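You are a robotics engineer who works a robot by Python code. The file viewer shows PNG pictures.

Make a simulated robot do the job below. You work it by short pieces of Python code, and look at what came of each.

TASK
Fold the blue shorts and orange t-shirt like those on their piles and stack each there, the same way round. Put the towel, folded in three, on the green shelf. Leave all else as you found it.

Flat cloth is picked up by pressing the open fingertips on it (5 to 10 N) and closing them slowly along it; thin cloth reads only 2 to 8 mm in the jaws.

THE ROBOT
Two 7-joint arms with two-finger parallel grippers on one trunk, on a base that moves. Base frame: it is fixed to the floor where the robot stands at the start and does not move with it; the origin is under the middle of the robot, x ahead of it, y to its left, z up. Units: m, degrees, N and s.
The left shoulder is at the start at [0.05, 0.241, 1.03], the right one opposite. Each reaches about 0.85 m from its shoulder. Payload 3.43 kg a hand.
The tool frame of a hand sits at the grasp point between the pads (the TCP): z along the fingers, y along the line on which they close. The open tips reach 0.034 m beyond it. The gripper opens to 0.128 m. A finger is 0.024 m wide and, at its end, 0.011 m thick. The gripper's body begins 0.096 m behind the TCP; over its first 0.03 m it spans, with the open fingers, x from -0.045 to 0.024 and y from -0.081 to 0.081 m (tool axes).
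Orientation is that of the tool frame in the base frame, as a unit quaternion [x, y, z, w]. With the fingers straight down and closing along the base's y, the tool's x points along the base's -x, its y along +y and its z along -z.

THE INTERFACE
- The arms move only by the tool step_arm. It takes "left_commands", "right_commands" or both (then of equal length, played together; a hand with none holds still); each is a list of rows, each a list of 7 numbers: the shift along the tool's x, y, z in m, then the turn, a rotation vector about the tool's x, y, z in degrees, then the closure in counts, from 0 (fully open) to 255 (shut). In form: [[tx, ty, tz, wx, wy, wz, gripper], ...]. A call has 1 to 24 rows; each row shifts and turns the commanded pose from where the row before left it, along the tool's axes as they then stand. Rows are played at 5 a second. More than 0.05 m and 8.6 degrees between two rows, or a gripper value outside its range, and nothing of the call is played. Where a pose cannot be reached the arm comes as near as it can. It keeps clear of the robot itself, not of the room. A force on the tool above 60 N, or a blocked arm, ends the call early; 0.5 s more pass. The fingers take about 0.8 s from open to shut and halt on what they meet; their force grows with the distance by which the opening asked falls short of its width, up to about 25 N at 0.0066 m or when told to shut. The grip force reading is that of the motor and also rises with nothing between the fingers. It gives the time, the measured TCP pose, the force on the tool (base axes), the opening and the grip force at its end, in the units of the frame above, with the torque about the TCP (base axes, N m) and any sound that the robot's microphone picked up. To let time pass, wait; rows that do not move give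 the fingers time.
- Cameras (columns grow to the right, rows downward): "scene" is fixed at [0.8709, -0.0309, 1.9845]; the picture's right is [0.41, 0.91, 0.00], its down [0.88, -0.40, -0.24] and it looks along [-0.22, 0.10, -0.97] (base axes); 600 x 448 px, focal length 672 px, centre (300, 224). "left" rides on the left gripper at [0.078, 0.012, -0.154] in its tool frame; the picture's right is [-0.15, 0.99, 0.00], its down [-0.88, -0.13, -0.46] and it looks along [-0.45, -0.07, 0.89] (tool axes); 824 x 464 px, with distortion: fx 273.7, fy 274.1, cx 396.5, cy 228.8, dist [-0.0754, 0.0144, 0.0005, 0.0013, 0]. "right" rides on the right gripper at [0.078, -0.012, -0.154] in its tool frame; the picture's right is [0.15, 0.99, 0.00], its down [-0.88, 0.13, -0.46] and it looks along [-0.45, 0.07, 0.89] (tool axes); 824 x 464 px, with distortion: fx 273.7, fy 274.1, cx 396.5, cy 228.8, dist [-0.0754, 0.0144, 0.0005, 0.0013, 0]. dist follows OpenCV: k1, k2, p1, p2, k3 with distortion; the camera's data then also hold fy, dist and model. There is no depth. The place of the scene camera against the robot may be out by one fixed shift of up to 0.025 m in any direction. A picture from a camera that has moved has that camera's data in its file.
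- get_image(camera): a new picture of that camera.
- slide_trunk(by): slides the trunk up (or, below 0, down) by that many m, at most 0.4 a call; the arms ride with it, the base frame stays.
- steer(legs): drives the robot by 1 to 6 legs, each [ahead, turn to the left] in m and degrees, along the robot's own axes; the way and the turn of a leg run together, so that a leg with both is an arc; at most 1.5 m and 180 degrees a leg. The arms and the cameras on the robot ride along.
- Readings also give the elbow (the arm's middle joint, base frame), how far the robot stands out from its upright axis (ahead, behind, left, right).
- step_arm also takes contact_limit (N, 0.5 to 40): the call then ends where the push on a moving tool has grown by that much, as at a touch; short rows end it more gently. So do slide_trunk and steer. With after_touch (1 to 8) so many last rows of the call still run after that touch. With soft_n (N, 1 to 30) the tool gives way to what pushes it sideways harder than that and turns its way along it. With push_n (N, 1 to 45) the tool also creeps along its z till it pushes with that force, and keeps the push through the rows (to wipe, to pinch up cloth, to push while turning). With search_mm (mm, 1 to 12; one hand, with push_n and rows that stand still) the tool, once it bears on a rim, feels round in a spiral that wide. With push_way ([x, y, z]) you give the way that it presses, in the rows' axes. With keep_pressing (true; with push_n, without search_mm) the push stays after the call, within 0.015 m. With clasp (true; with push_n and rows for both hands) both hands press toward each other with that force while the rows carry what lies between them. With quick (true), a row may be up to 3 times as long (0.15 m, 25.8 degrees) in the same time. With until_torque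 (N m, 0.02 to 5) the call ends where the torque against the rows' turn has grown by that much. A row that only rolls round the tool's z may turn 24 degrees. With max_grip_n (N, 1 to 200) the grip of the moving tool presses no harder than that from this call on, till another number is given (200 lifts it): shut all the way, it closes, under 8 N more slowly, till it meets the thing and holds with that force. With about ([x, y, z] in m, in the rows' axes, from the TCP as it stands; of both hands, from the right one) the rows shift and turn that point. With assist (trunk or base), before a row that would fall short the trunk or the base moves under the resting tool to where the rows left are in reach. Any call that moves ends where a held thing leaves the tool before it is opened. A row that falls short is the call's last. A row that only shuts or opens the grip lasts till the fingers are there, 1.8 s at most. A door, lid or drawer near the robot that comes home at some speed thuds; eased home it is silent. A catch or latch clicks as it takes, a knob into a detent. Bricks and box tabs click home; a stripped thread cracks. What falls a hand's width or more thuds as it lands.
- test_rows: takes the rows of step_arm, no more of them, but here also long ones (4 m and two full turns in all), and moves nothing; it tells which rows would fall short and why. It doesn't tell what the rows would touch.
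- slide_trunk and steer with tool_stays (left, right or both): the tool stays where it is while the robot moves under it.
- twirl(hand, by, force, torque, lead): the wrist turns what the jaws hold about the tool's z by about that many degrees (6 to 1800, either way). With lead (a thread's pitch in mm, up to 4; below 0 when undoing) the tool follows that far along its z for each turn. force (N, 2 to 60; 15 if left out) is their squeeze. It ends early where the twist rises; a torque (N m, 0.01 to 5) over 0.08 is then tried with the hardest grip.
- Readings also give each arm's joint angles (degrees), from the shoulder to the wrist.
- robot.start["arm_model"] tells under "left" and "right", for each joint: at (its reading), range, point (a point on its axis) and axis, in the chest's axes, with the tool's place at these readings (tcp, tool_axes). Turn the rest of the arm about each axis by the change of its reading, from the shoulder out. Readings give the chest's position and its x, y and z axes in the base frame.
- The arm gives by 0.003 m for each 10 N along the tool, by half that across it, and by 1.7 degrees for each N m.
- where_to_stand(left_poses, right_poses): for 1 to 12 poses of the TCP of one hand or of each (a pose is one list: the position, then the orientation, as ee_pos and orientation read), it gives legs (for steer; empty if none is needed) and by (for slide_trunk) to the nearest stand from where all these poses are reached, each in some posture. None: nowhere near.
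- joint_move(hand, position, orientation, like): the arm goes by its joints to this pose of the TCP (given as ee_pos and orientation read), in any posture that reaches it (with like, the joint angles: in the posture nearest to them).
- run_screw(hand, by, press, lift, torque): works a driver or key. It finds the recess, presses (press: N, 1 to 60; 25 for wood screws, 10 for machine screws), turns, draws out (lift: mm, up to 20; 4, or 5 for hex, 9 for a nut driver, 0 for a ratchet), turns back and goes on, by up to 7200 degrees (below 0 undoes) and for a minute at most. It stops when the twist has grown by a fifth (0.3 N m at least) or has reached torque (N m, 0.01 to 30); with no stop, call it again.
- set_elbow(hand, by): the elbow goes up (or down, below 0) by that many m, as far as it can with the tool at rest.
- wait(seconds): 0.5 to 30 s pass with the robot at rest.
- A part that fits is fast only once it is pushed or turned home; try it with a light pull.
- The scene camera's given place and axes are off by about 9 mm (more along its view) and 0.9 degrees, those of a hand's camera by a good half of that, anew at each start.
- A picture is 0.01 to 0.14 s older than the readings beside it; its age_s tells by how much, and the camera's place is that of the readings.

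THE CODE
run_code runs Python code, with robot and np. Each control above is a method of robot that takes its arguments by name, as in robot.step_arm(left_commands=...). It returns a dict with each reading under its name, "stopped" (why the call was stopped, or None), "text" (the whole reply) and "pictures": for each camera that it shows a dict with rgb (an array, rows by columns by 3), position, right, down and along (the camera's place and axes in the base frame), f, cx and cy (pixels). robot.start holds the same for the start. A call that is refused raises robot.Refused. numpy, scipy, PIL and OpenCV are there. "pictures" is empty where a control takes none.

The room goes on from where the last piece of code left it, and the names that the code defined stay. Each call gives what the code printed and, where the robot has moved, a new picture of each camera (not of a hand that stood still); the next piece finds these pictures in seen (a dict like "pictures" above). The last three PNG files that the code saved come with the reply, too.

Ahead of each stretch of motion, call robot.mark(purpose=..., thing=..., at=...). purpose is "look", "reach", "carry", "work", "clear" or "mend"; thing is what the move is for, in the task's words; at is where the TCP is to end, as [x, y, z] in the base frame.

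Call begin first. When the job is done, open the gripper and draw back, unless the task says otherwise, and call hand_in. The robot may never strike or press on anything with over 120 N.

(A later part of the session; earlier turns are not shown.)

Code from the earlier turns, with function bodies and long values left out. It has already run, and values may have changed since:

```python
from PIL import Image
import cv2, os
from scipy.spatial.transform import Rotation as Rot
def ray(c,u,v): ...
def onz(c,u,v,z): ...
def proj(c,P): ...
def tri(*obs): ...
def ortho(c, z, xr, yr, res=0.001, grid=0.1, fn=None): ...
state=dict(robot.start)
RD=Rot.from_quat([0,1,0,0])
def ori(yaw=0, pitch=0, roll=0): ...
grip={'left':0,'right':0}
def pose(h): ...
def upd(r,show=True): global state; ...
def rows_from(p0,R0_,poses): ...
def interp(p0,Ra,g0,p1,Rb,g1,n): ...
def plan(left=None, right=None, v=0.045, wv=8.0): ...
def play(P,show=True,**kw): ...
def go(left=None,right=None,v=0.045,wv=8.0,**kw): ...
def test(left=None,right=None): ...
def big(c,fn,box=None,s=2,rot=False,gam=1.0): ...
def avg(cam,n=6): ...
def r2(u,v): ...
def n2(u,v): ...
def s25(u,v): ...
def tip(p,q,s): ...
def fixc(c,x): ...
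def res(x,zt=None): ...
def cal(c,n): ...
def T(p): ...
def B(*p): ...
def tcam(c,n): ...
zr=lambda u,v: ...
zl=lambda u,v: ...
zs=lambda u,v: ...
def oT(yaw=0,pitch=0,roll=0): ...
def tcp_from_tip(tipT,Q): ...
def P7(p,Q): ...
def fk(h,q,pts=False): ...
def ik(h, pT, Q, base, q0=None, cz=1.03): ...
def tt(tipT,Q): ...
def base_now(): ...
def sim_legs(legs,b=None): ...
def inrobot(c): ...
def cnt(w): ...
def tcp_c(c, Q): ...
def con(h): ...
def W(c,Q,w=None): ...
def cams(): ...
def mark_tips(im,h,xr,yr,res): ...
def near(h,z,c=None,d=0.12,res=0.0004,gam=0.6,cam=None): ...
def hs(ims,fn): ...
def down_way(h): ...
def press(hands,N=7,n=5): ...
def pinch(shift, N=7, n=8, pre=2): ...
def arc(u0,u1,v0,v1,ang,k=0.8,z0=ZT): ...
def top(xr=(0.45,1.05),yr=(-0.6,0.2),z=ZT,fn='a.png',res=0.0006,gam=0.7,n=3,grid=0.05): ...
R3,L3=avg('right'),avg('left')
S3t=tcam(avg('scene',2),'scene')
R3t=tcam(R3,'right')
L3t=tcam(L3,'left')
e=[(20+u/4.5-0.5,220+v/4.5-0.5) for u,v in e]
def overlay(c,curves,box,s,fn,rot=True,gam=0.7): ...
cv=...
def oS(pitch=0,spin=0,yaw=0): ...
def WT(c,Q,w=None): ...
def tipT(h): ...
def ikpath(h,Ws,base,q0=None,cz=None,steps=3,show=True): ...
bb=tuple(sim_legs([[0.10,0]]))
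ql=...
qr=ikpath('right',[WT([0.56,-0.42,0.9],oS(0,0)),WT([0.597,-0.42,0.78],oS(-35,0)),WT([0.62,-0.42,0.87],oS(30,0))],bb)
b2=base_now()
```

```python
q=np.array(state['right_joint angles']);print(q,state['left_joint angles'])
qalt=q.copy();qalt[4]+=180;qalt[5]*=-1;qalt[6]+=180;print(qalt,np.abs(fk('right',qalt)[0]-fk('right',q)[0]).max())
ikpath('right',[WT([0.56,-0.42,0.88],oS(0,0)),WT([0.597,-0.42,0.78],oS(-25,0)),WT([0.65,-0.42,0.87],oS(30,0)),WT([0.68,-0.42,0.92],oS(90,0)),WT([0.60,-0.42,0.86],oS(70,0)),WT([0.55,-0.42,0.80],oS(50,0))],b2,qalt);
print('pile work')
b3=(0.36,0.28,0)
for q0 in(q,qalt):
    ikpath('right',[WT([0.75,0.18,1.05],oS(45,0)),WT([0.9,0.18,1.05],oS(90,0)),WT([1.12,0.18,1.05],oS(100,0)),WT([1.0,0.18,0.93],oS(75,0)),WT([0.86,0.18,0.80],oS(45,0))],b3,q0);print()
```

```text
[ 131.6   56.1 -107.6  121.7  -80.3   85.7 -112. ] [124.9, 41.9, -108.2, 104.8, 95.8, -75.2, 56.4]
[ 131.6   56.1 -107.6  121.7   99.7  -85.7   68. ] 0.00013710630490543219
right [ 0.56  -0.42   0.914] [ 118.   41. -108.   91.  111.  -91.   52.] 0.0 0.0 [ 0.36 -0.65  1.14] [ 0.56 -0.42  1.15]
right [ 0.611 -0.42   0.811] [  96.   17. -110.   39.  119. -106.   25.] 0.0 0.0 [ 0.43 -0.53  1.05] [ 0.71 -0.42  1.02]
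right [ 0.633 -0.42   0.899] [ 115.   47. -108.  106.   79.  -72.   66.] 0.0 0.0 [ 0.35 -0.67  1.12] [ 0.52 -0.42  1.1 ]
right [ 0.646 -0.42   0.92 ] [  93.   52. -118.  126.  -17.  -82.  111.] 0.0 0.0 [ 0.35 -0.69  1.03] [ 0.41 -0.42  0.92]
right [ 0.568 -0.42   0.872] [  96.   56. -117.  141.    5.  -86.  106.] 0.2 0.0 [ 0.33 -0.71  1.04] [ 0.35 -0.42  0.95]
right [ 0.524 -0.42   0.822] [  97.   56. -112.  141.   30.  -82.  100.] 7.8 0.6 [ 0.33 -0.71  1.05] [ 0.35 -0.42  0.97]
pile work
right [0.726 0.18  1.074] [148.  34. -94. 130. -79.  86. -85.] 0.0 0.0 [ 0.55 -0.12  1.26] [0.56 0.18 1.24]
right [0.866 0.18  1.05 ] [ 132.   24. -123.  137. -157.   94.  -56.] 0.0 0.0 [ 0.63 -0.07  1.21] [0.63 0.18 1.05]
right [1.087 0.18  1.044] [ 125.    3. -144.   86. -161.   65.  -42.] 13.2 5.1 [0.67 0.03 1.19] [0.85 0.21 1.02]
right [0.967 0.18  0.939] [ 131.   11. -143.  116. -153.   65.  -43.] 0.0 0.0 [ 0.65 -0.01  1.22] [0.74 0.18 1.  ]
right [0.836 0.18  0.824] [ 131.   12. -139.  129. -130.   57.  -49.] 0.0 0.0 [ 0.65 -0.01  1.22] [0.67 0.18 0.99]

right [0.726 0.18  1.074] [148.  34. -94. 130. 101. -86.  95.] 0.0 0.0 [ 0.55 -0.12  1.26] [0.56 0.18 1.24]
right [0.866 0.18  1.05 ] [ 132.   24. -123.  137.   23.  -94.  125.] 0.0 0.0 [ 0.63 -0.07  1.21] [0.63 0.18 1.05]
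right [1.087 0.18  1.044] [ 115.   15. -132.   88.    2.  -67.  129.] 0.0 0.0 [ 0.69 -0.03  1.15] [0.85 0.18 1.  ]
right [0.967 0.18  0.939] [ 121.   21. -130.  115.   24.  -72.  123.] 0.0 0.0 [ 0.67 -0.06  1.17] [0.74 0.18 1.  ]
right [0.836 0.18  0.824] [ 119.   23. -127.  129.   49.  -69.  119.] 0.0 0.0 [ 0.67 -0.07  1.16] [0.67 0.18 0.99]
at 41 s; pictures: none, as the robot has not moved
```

```python
w=WT([0.56,-0.42,0.92],oS(-5,0));ql=ik('right',T(w[0]),w[1],base_now(),qalt)[0];print(ql)
robot.mark(purpose="mend",thing="the turned-back edge of the blue shorts",at=list(map(float,w[0])))
try:
    r=upd(robot.joint_move(hand='right',position=list(map(float,w[0])),orientation=list(map(float,w[1].as_quat())),like=list(map(float,ql))));print(r['right_joint angles'])
except robot.Refused as e: print('refused',e)
```

```text
[ 119.   37. -105.   81.  116.  -99.   48.]
t 46.8 stopped None
  left [0.5548, 0.0485, 0.9565] [-0.062, 0.975, 0.012, 0.214] F [0.5, -1.8, -1.8] w 0.05 gf 0.0
  right [0.61, -0.3476, 0.9536] [-0.061, 0.997, -0.002, -0.042] F [0.4, 1.1, 0.2] w 0.05 gf 0.1
[116.2, 37.2, -101.3, 81.1, 113.4, -101.1, 49.1]
at 47 s; pictures: scene, right
```

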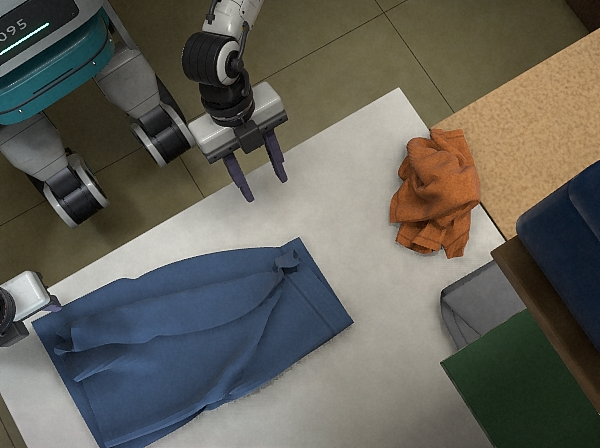

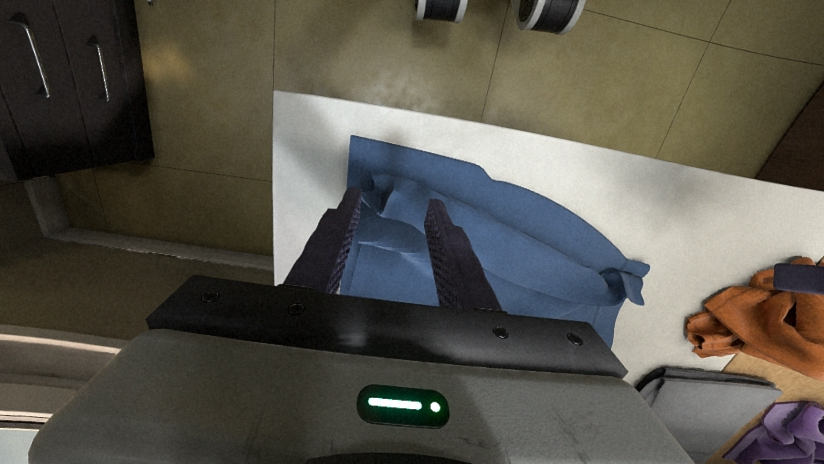

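```python
Lw=[WT([0.675,-0.078,0.84],oS(8,-90),0.065)];Rw=[WT([0.60,-0.42,0.82],oS(-25,0),0.04)]
r=test(Lw,Rw)
if 'every row is in reach' in r['text']:
    r=go(Lw,Rw);print(tipT('left'),tipT('right'),r['left_joint angles'],r['right_joint angles'])
```

```text
every row is in reach
t 49.8 stopped None
  left [0.6751, 0.0045, 0.8739] [0.66, 0.748, 0.053, 0.045] F [0.1, 0.0, -1.5] w 0.0629 gf 0.1
  right [0.6611, -0.3416, 0.851] [-0.058, 0.975, -0.014, -0.216] F [0.6, 1.3, 0.1] w 0.0401 gf 0.1
[ 0.6753 -0.0782  0.8402] [ 0.5999 -0.4201  0.8202] [103.7, 10.9, -103.1, 50.2, 102.5, -84.1, -57.1] [97.5, 15.7, -104.2, 34.1, 114.2, -112.2, 24.7]
at 50 s; pictures: scene, right, left
```

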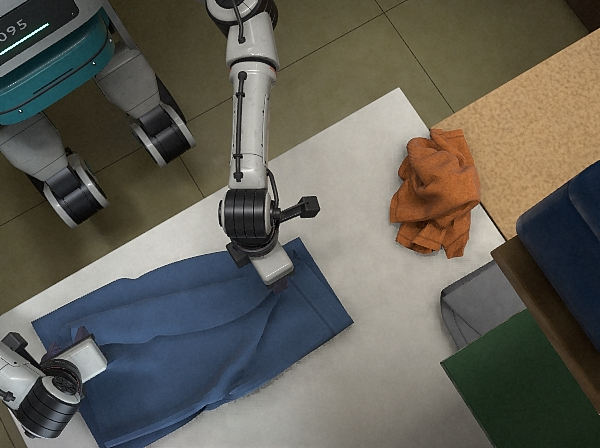

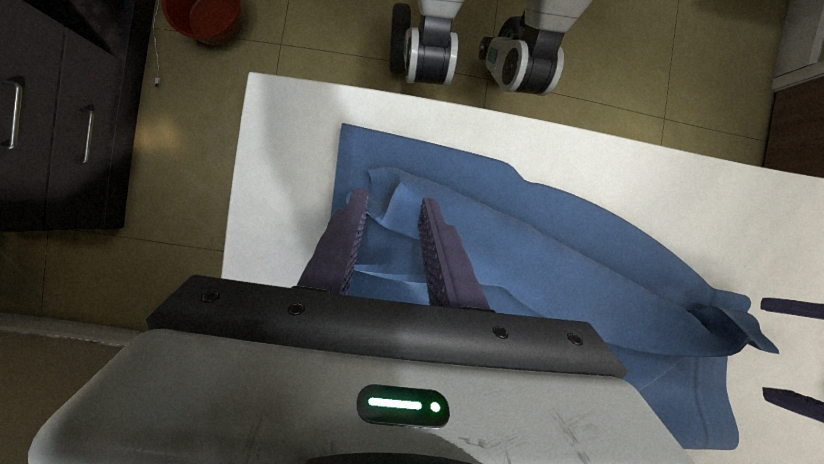

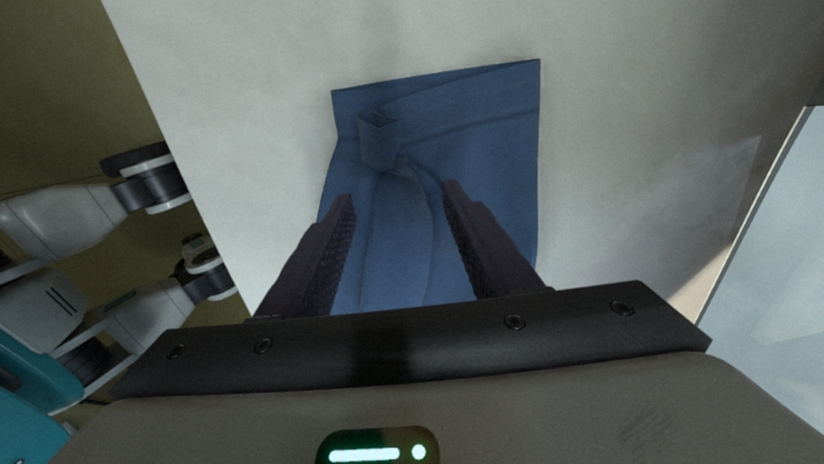

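```python
R4,L4=avg('right'),avg('left');R4t,L4t=tcam(R4,'right'),tcam(L4,'left')
big(R4,'a.png',(320,140,480,300),7,False,0.7);big(L4,'b.png',(310,70,490,250),6,False,0.5);big(R4,'c.png',(640,260,824,420),6,False,0.6)
z3=lambda u,v:(660-u/5-0.5,310-v/5-0.5); s3=lambda u,v:(20+u/4.5-0.5,220+v/4.5-0.5)
print('hem ridge top',tri((R3t,*z3(1312,560)),(S3t,*s3(245,590)),(R4t,383,221)))
```

```text
hem ridge top (array([ 0.6087, -0.4241,  0.7941]), [0.0012, 0.0013, 0.0021])
at 50 s; pictures: a.png, b.png, c.png
```

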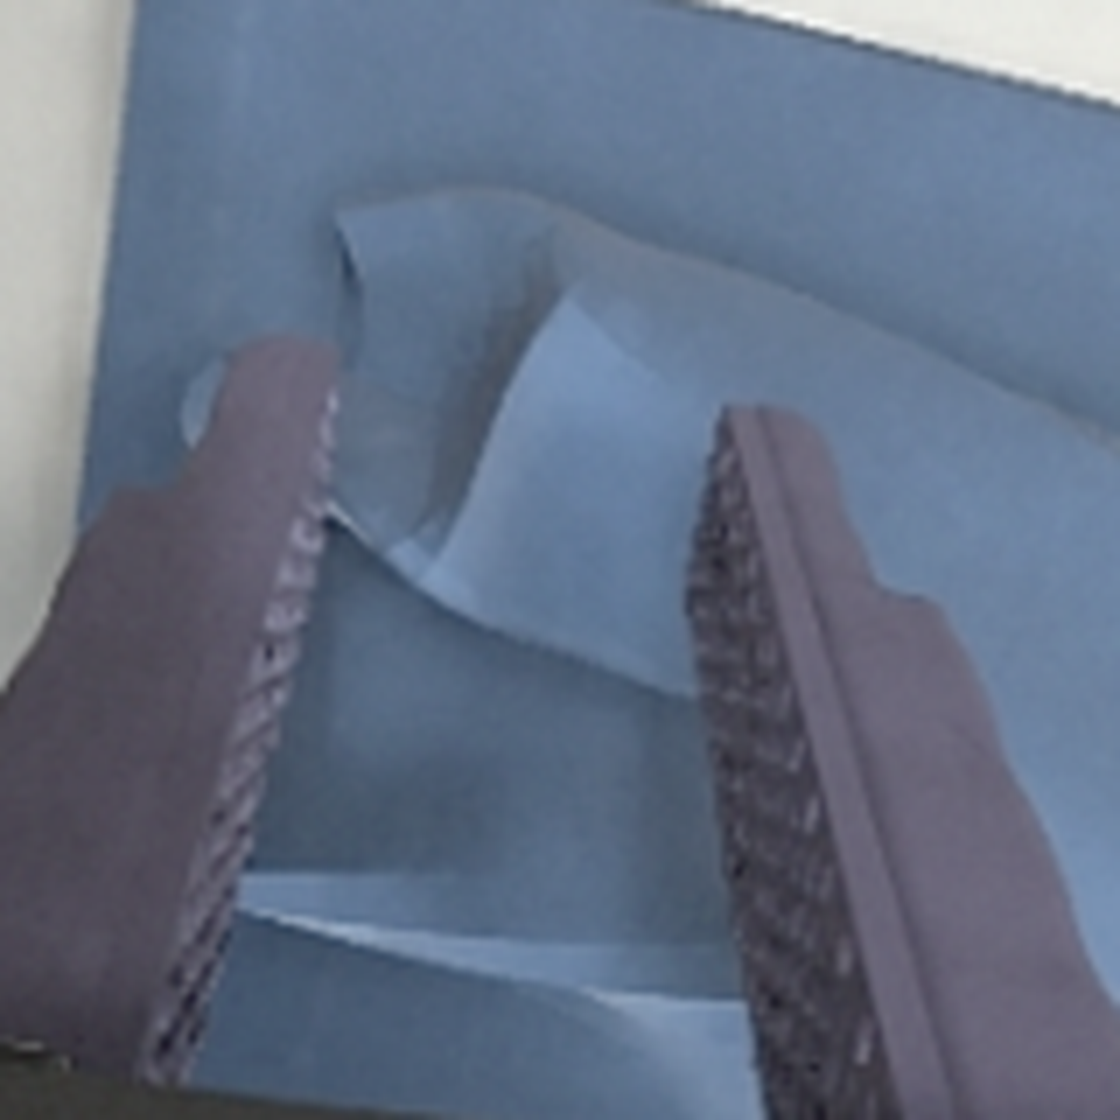

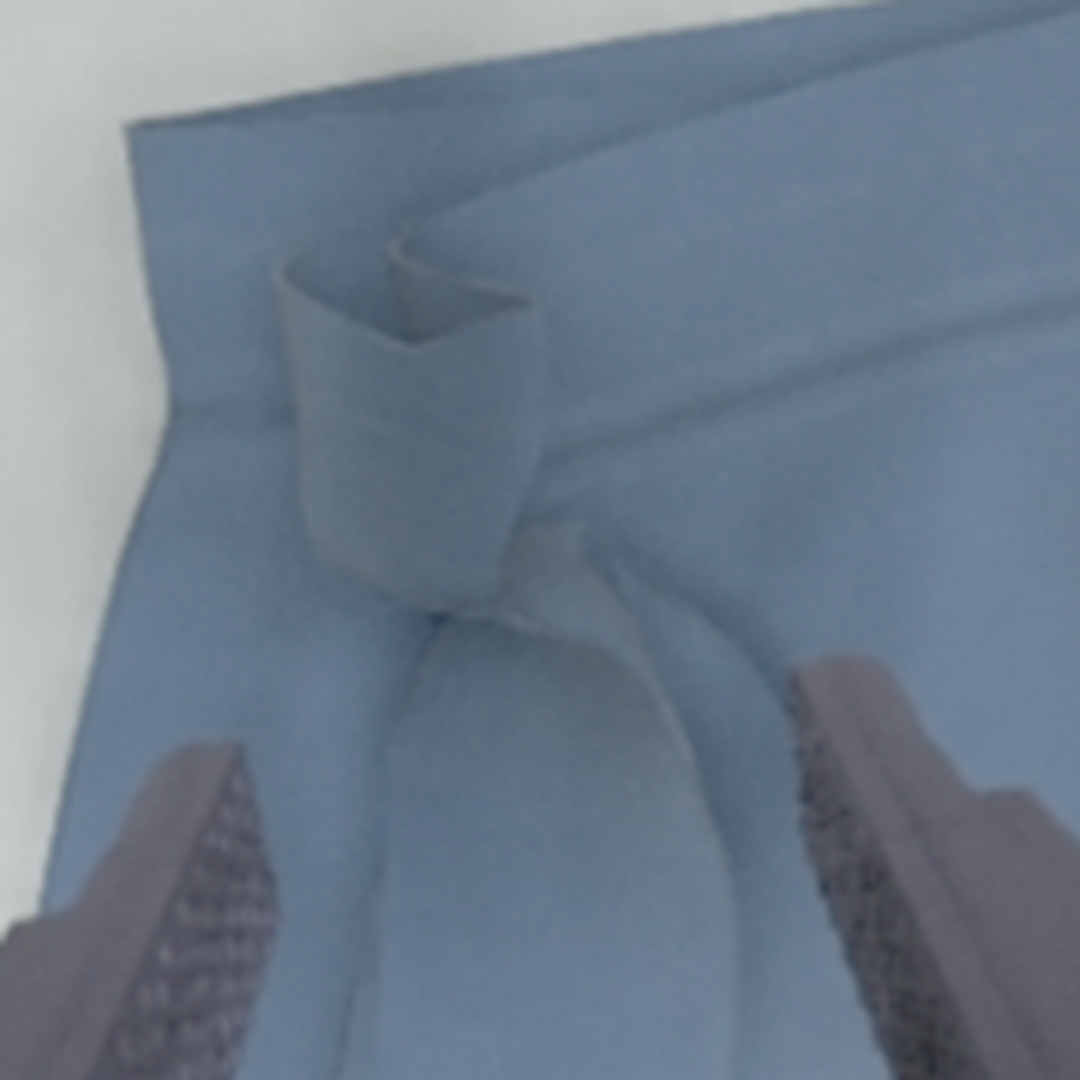

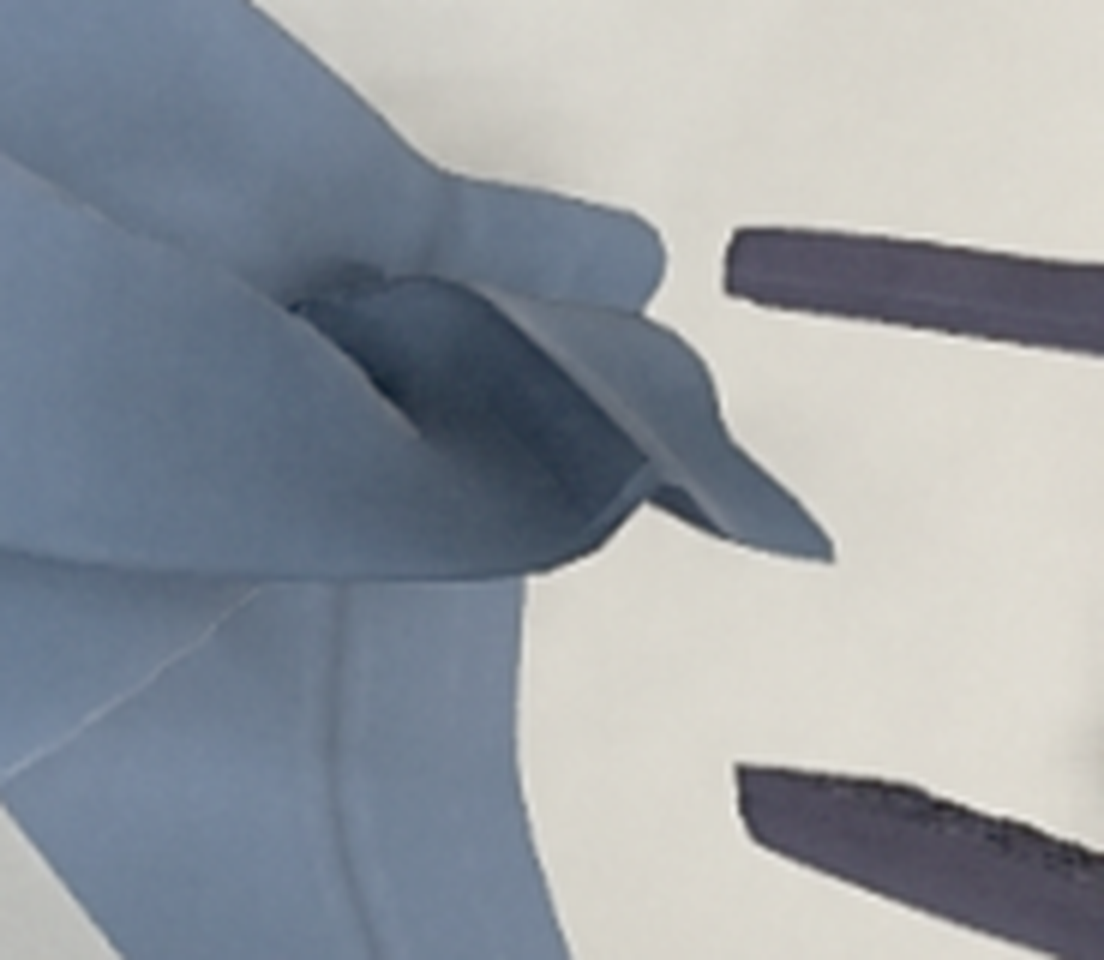

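```python
l4=lambda u,v:(310+u/6-0.5,70+v/6-0.5); r4=lambda u,v:(640+u/6-0.5,260+v/6-0.5)
print('tab tip',tri((L4t,*l4(415,345)),(R4t,*r4(835,560)),(R3t,*z3(180,168))))
print('tab other',tri((L4t,*l4(500,600)),(R4t,*r4(725,535)),(R3t,*z3(238,195))))
print('near side',onz(L4t,*l4(280,268),0.795).round(3),'far side',onz(L4t,*l4(535,302),0.795).round(3))
```

```text
tab tip (array([ 0.6787, -0.0268,  0.8179]), [0.009, 0.0059, 0.0033])
tab other (array([ 0.6771, -0.0553,  0.8187]), [0.0018, 0.0052, 0.004])
near side [ 0.656 -0.014  0.795] far side [ 0.688 -0.024  0.795]
at 50 s; pictures: none, as the robot has not moved
```

```python
QL,QR=oS(6,-90),oS(-24,0)
Lw=[WT([0.672,-0.04,0.83],QL),WT([0.672,-0.038,0.791],QL),WT([0.672,-0.038,0.791],QL,0.04),WT([0.672,-0.038,0.791],QL,0.02),WT([0.672,-0.038,0.791],QL,0.0),WT([0.672,-0.038,0.791],QL,0.0)]
Rw=[WT([0.603,-0.422,0.805],QR),WT([0.598,-0.422,0.777],QR),WT([0.598,-0.422,0.777],QR,0.025),WT([0.598,-0.422,0.777],QR,0.012),WT([0.598,-0.422,0.777],QR,0.0),WT([0.598,-0.422,0.777],QR,0.0)]
r=go(Lw,Rw,v=0.02);print(tipT('left'),tipT('right'))
```

```text
t 57.7 stopped None
  left [0.6685, 0.0449, 0.8248] [0.662, 0.748, 0.039, 0.037] F [-0.2, 0.8, -1.4] w 0.0037 gf 9.3
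  right [0.6584, -0.3435, 0.8079] [-0.064, 0.976, -0.013, -0.21] F [0.6, 1.3, 0.7] w 0.0037 gf 8.6
[ 0.6726 -0.0375  0.791 ] [ 0.5974 -0.4217  0.7769]
at 58 s; pictures: scene, right, left
```

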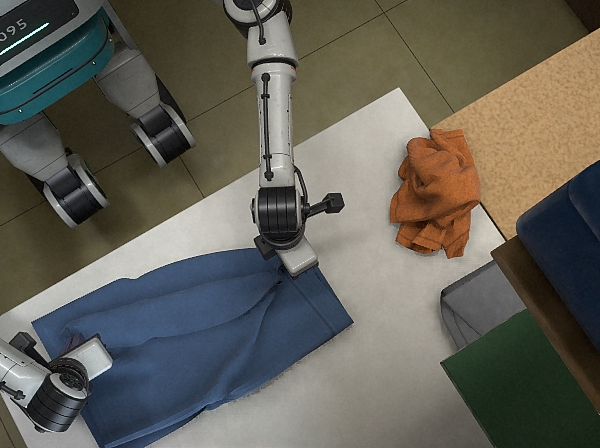

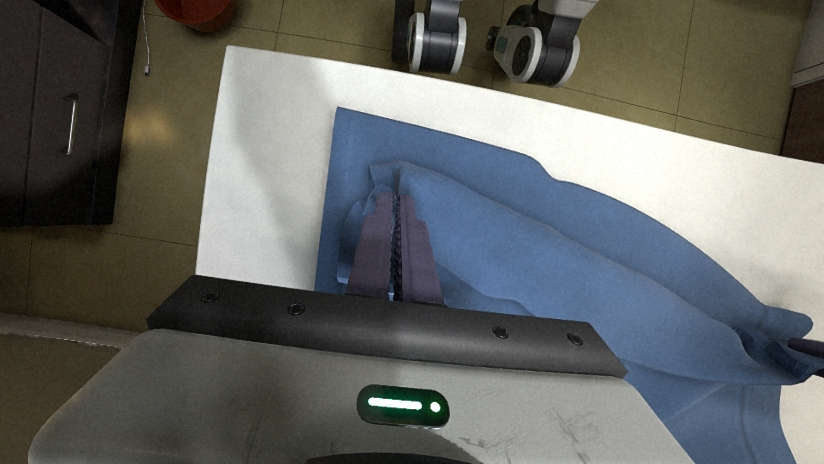

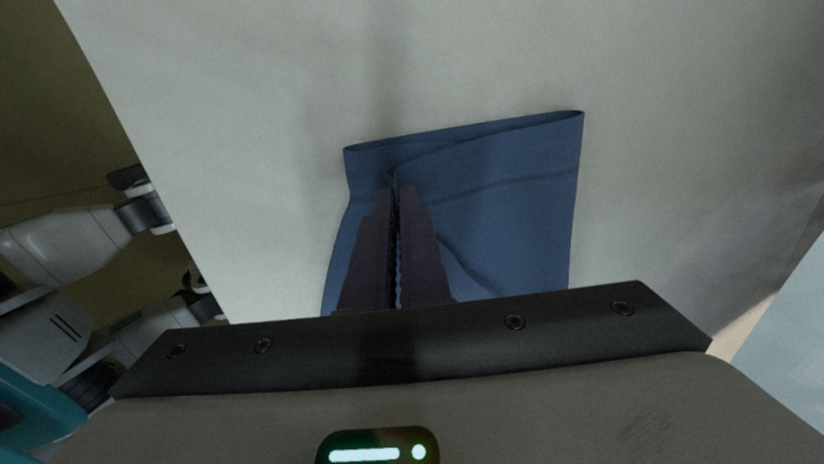

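```python
Lw=[WT([0.68,-0.034,0.82],oS(15,-90)),WT([0.70,-0.025,0.87],oS(45,-90)),WT([0.715,-0.02,0.90],oS(85,-90))]
Rw=[WT([0.615,-0.424,0.82],oS(-10,0)),WT([0.66,-0.428,0.92],oS(35,0)),WT([0.69,-0.43,0.98],oS(90,0))]
r=test(Lw,Rw)
if 'every row is in reach' in r['text']:
    r=go(Lw,Rw,v=0.03);print(tipT('left'),tipT('right'),r['left_joint angles'],r['right_joint angles'])
    top(xr=(0.45,0.95),yr=(-0.55,0.1),res=0.0005);
```

```text
every row is in reach
t 61.2 stopped None
  left [0.6788, 0.0632, 0.9032] [0.49, 0.551, 0.506, 0.449] F [1.2, -2.1, -2.6] w 0.0041 gf 8.7
  right [0.7033, -0.3469, 0.9794] [-0.043, 0.706, 0.044, 0.706] F [0.0, -4.9, -1.6] w 0.0037 gf 8.1
[ 0.7153 -0.0206  0.9003] [ 0.6895 -0.4305  0.9794] [91.6, 43.3, -112.3, 110.1, -11.6, -62.4, 20.2] [103.8, 54.9, -116.6, 127.8, -6.9, -77.2, 107.3]
at 62 s; pictures: scene, right, left, a.png
```

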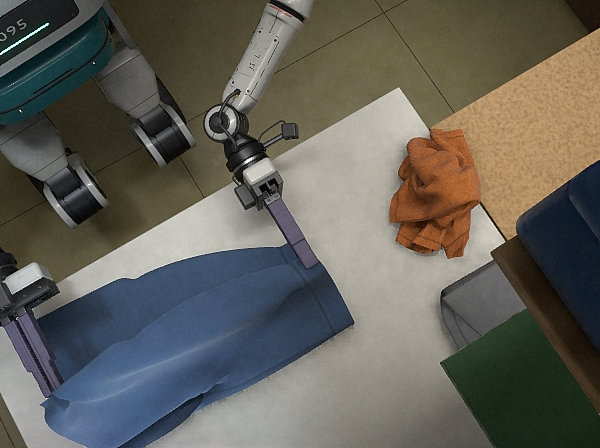

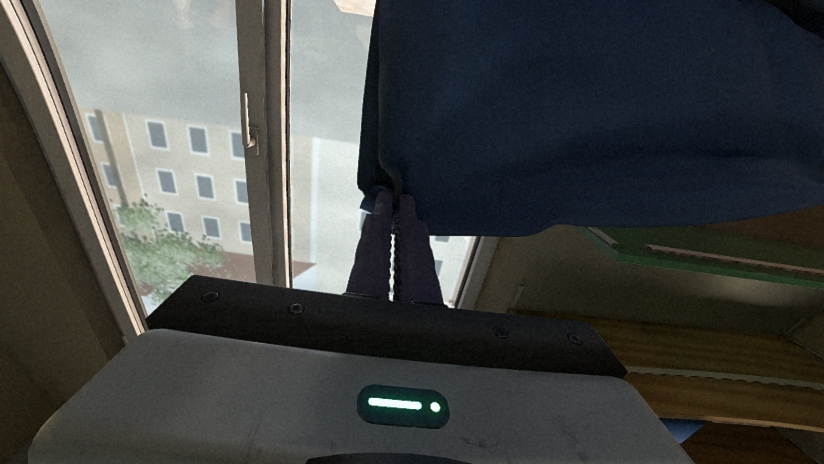

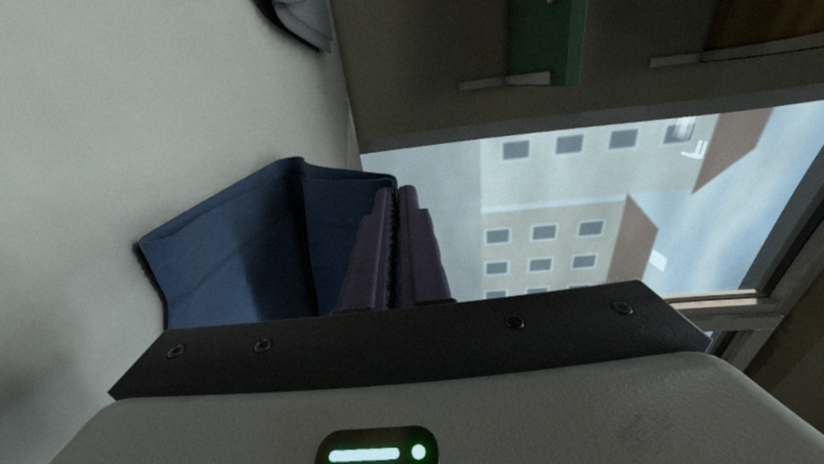

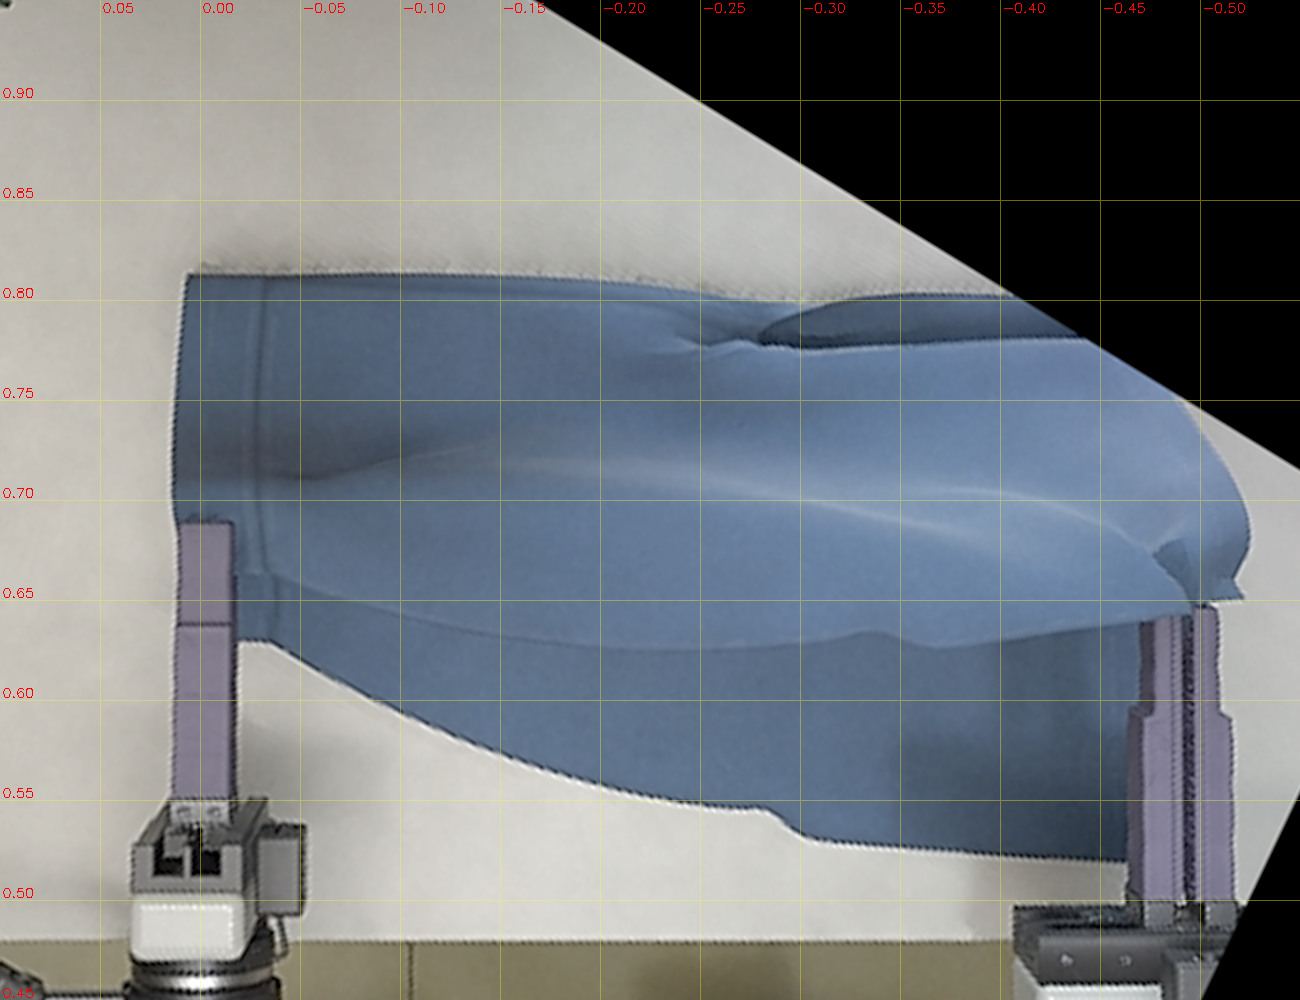

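```python
print(grip)
Lw=[WT([0.688,-0.02,0.866],oS(75,-90)),WT([0.668,-0.02,0.826],oS(62,-90)),WT([0.66,-0.02,0.786],oS(51,-90))]
Rw=[WT([0.62,-0.432,0.925],oS(80,0)),WT([0.572,-0.434,0.855],oS(66,0)),WT([0.552,-0.435,0.793],oS(50,0))]
r=test(Lw,Rw)
if 'every row is in reach' in r['text']:
    robot.mark(purpose="work",thing="fold the blue shorts lengthwise",at=list(map(float,Rw[-1][0])))
    r=go(Lw,Rw,v=0.025);print(tipT('left'),tipT('right'),r['left_joint angles'],r['right_joint angles'])
    top(xr=(0.45,0.95),yr=(-0.55,0.1),res=0.0005);
```

```text
{'left': 255, 'right': 255}
right hand would fall short: row 2, 3 (row 2: joint 4 at its end (1 is at the shoulder); short by 0.03 m and 5.0 degrees; another posture of the arm reaches the last pose; with assist the robot looks for a place from which the rows are in reach)
at 62 s; pictures: scene, right
```

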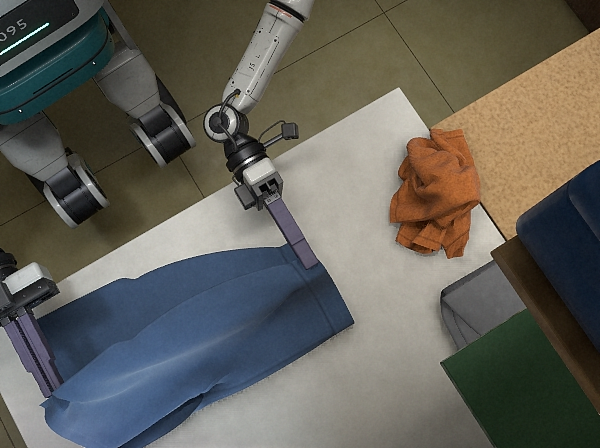

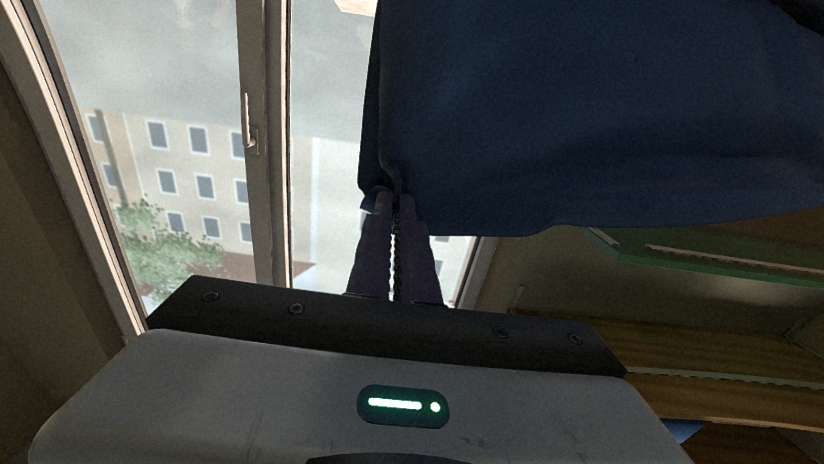

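```python
robot.mark(purpose="work",thing="fold the blue shorts lengthwise",at=list(map(float,Rw[-1][0])))
r=upd(robot.slide_trunk(by=0.1,tool_stays='both'));print(r['chest position'])
r=test(Lw,Rw)
if 'every row is in reach' in r['text']:
    r=go(Lw,Rw,v=0.025);print(tipT('left'),tipT('right'),r['left_joint angles'],r['right_joint angles'])
    top(xr=(0.45,0.95),yr=(-0.55,0.1),res=0.0005);
```

```text
t 64.5 stopped None
  left [0.6785, 0.0633, 0.9024] [0.49, 0.551, 0.506, 0.448] F [0.4, -3.0, -2.4] w 0.0041 gf 8.4
  right [0.7034, -0.3472, 0.9798] [-0.043, 0.706, 0.044, 0.705] F [-1.9, -5.0, 0.8] w 0.0037 gf 8.4
[0.0812, -0.2358, 1.1278]
every row is in reach
t 67.3 stopped None
  left [0.6309, 0.0573, 0.8086] [0.598, 0.677, 0.322, 0.284] F [-0.3, -2.8, -0.6] w 0.0037 gf 9.0
  right [0.5764, -0.3664, 0.815] [-0.055, 0.903, 0.024, 0.425] F [-1.4, -1.3, 1.2] w 0.0037 gf 8.0
[ 0.6595 -0.0204  0.7871] [ 0.5533 -0.4344  0.7933] [87.4, 38.4, -119.4, 103.5, 18.4, -52.0, 9.8] [82.3, 54.8, -121.6, 133.0, 6.5, -76.5, 108.9]
at 68 s; pictures: scene, right, left, a.png
```

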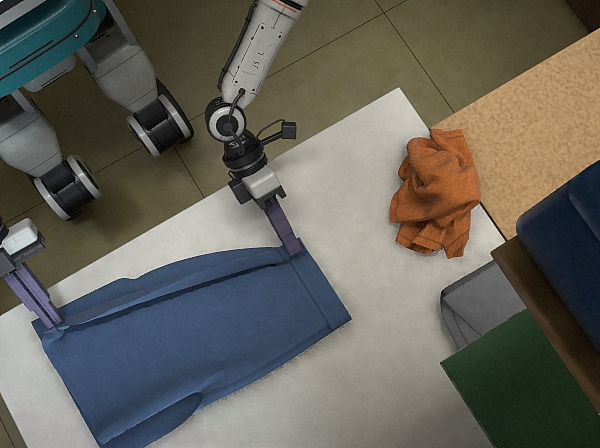

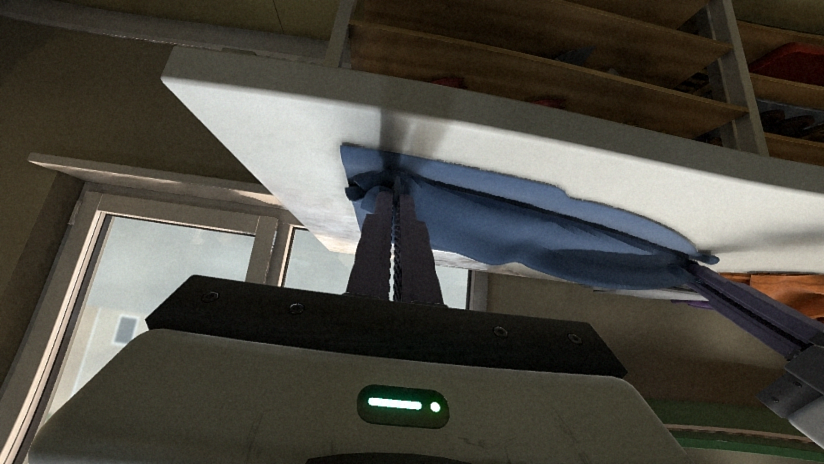

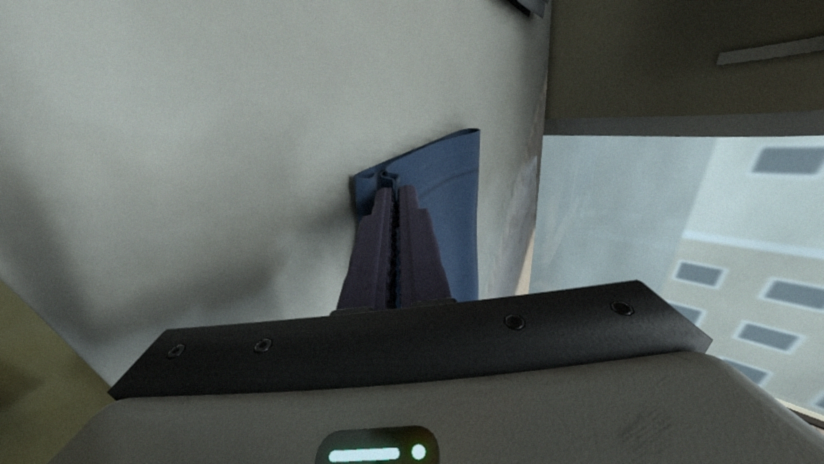

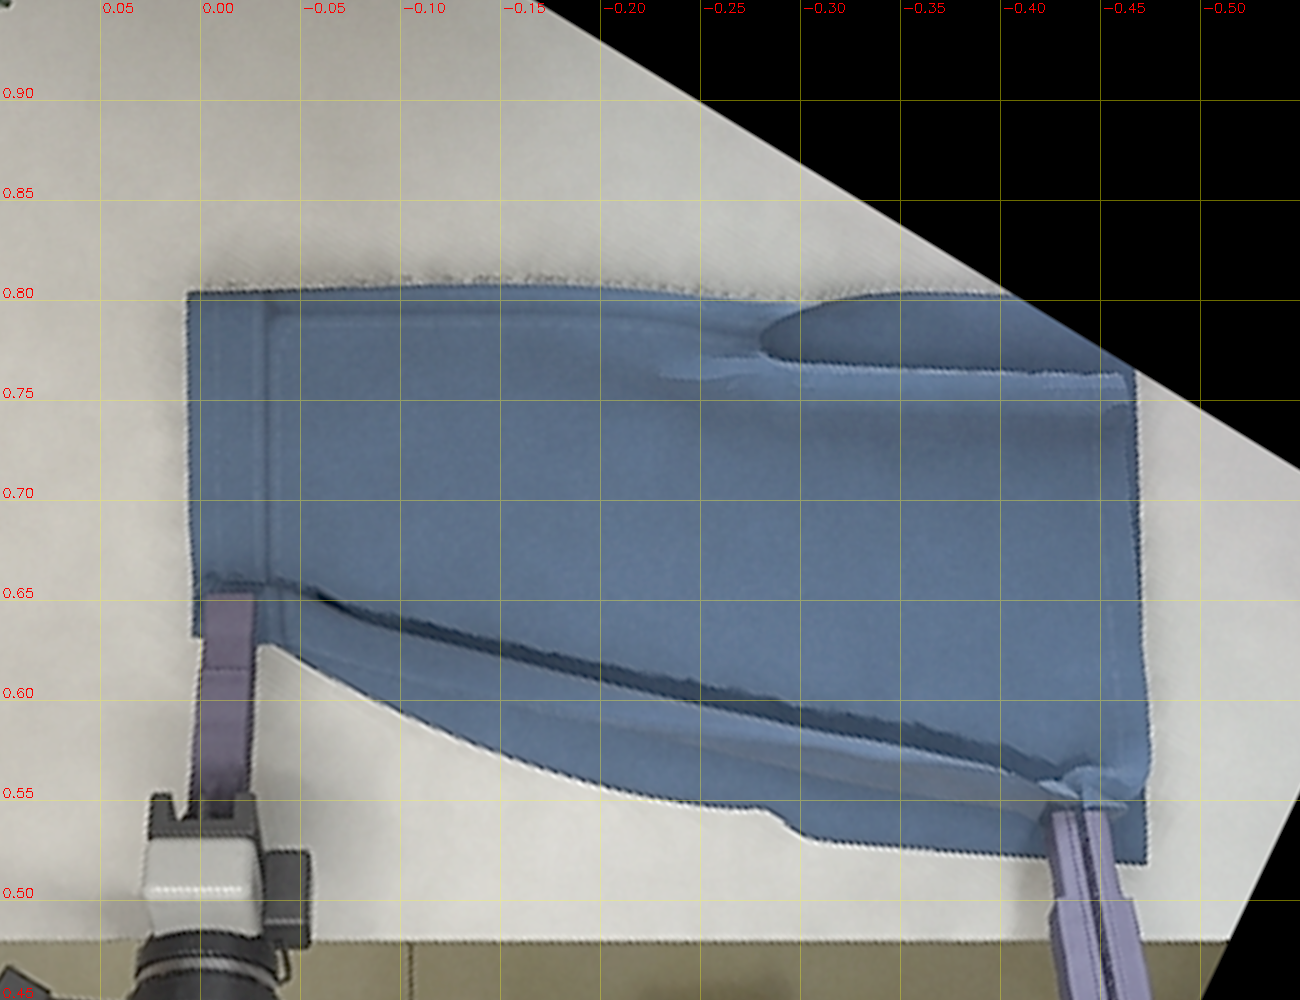

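```python
Lw=[WT([0.70,-0.02,0.86],oS(60,-90)),WT([0.785,-0.02,0.925],oS(70,-90)),WT([0.748,-0.02,0.895],oS(72,-90)),WT([0.712,-0.02,0.858],oS(70,-90)),WT([0.69,-0.02,0.82],oS(62,-90)),WT([0.678,-0.02,0.787],oS(51,-90))]
Rw=[WT([0.64,-0.433,0.93],oS(70,0)),WT([0.78,-0.43,1.035],oS(88,0)),WT([0.735,-0.432,0.97],oS(90,0)),WT([0.668,-0.434,0.90],oS(90,0)),WT([0.615,-0.435,0.842],oS(87,0)),WT([0.588,-0.435,0.80],oS(82,0))]
r=test(Lw,Rw)
if 'every row is in reach' in r['text']:
    robot.mark(purpose="mend",thing="the lengthwise fold of the blue shorts",at=list(map(float,Rw[-1][0])))
    r=go(Lw,Rw,v=0.03);print(tipT('left'),tipT('right'),r['left_joint angles'],r['right_joint angles'])
    top(xr=(0.45,0.95),yr=(-0.55,0.1),res=0.0005);
```

```text
every row is in reach
t 73.0 stopped None
  left [0.6499, 0.0603, 0.8081] [0.598, 0.677, 0.321, 0.285] F [-1.1, -1.7, -1.4] w 0.0037 gf 9.0
  right [0.6032, -0.3636, 0.8045] [-0.046, 0.754, 0.04, 0.654] F [-0.2, -2.7, 1.5] w 0.0037 gf 8.6
[ 0.6788 -0.0199  0.7866] [ 0.5877 -0.4348  0.7997] [87.6, 36.5, -119.3, 99.0, 20.1, -49.2, 8.6] [61.3, 47.4, -122.5, 116.5, -39.1, -90.5, 123.4]
at 73 s; pictures: scene, right, left, a.png
```

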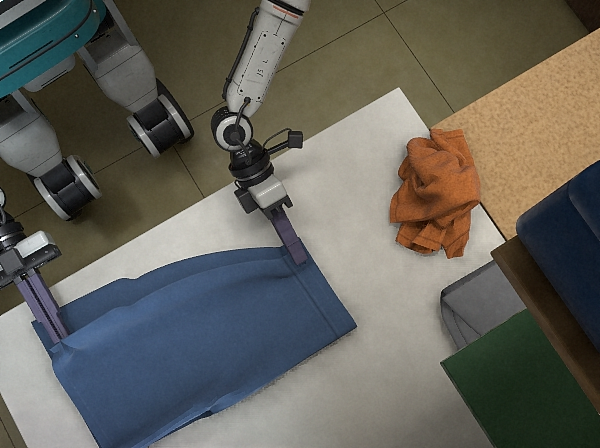

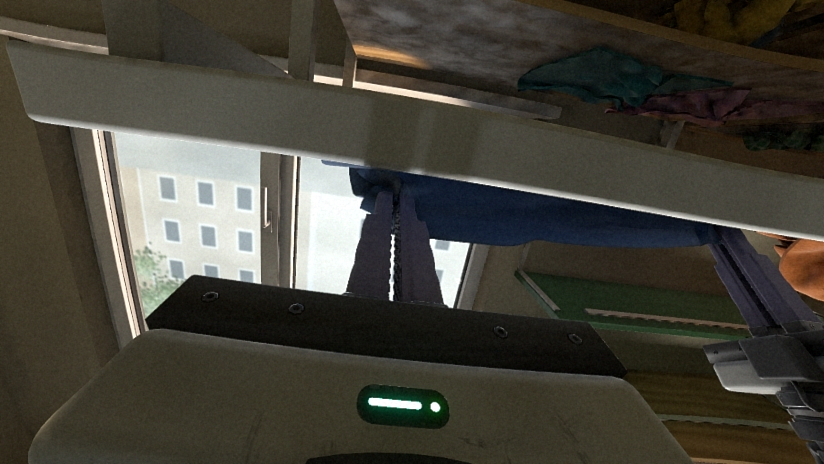

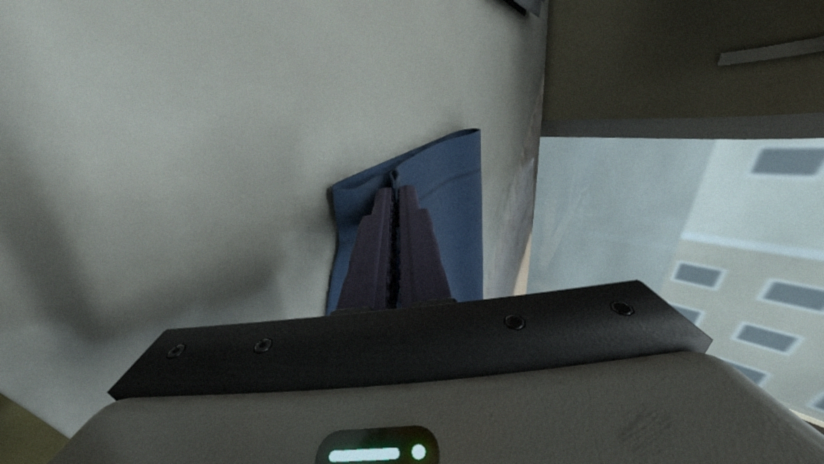

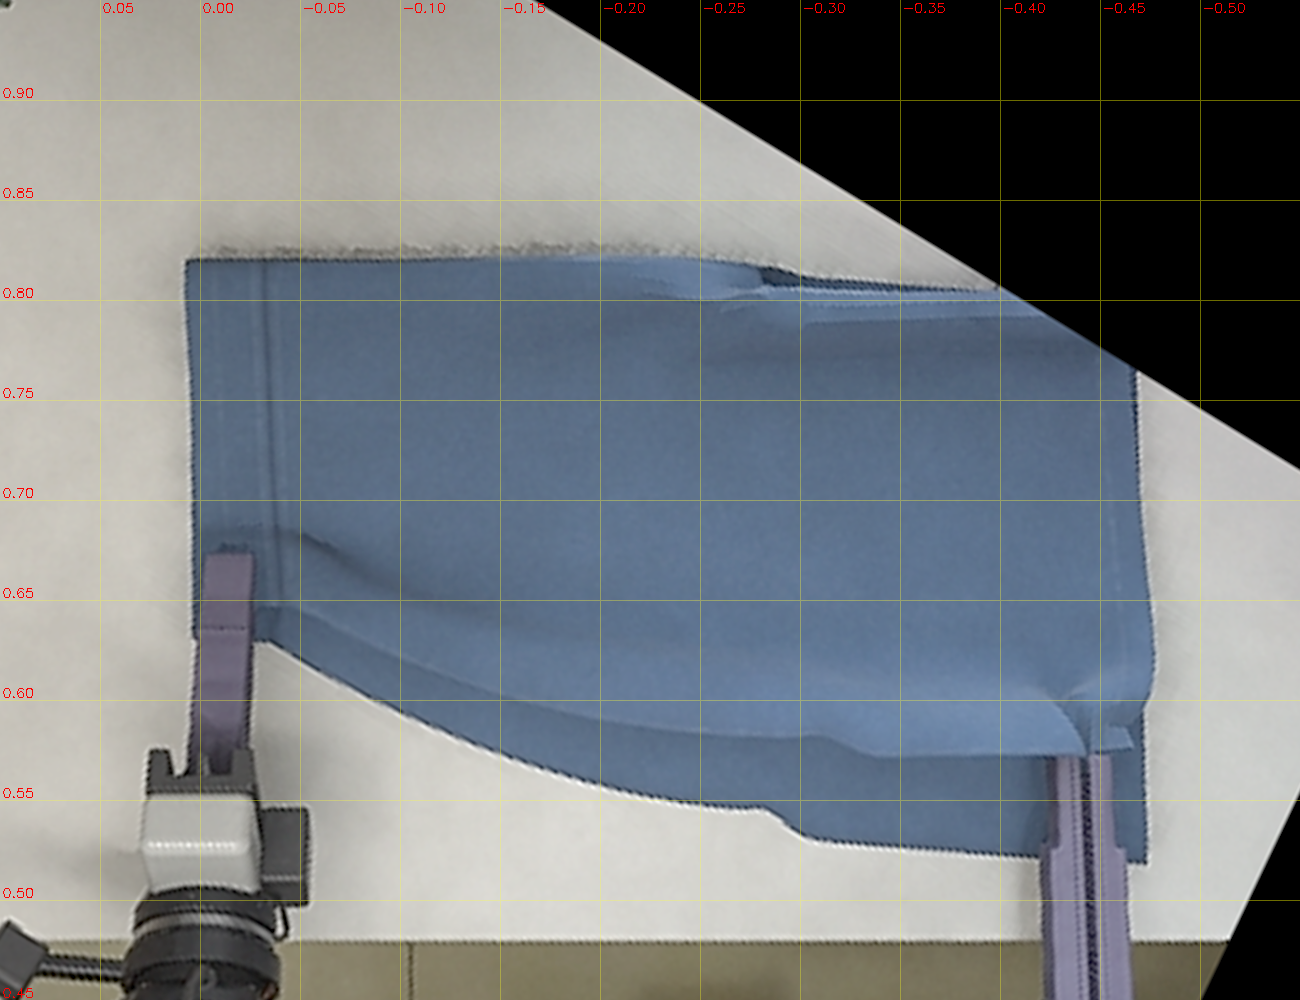

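```python
Lw=[WT([0.674,-0.02,0.790],oS(51,-90),0.018),WT([0.665,-0.02,0.790],oS(51,-90),0.018),WT([0.61,-0.02,0.792],oS(51,-90),0.018),WT([0.56,-0.04,0.90],oS(30,-90),0.04)]
Rw=[WT([0.584,-0.435,0.799],oS(82,0),0.022),WT([0.574,-0.435,0.798],oS(82,0),0.025),WT([0.535,-0.435,0.80],oS(70,0),0.025),WT([0.51,-0.42,0.90],oS(30,0),0.05)]
r=test(Lw,Rw)
if 'every row is in reach' in r['text']:
    robot.mark(purpose="clear",thing="the blue shorts",at=list(map(float,Rw[-1][0])))
    r=go(Lw,Rw,v=[0.003,0.005,0.02,0.04]);print(tipT('left'),tipT('right'),r['left_joint angles'],r['right_joint angles'])
    top(xr=(0.45,0.95),yr=(-0.55,0.1),res=0.0005);
```

```text
every row is in reach
t 76.5 stopped None
  left [0.5432, 0.0262, 0.9297] [0.639, 0.724, 0.194, 0.172] F [0.4, -0.1, -1.1] w 0.0405 gf 0.0
  right [0.5418, -0.3566, 0.9303] [-0.059, 0.964, 0.017, 0.257] F [-1.0, -0.6, -0.4] w 0.0507 gf 0.1
[ 0.5593 -0.0406  0.9003] [ 0.5109 -0.4202  0.9008] [110.7, 42.8, -113.4, 118.4, 69.0, -65.2, -13.3] [96.5, 58.5, -95.9, 137.2, 62.3, -84.3, 85.8]
at 77 s; pictures: scene, right, left, a.png
```

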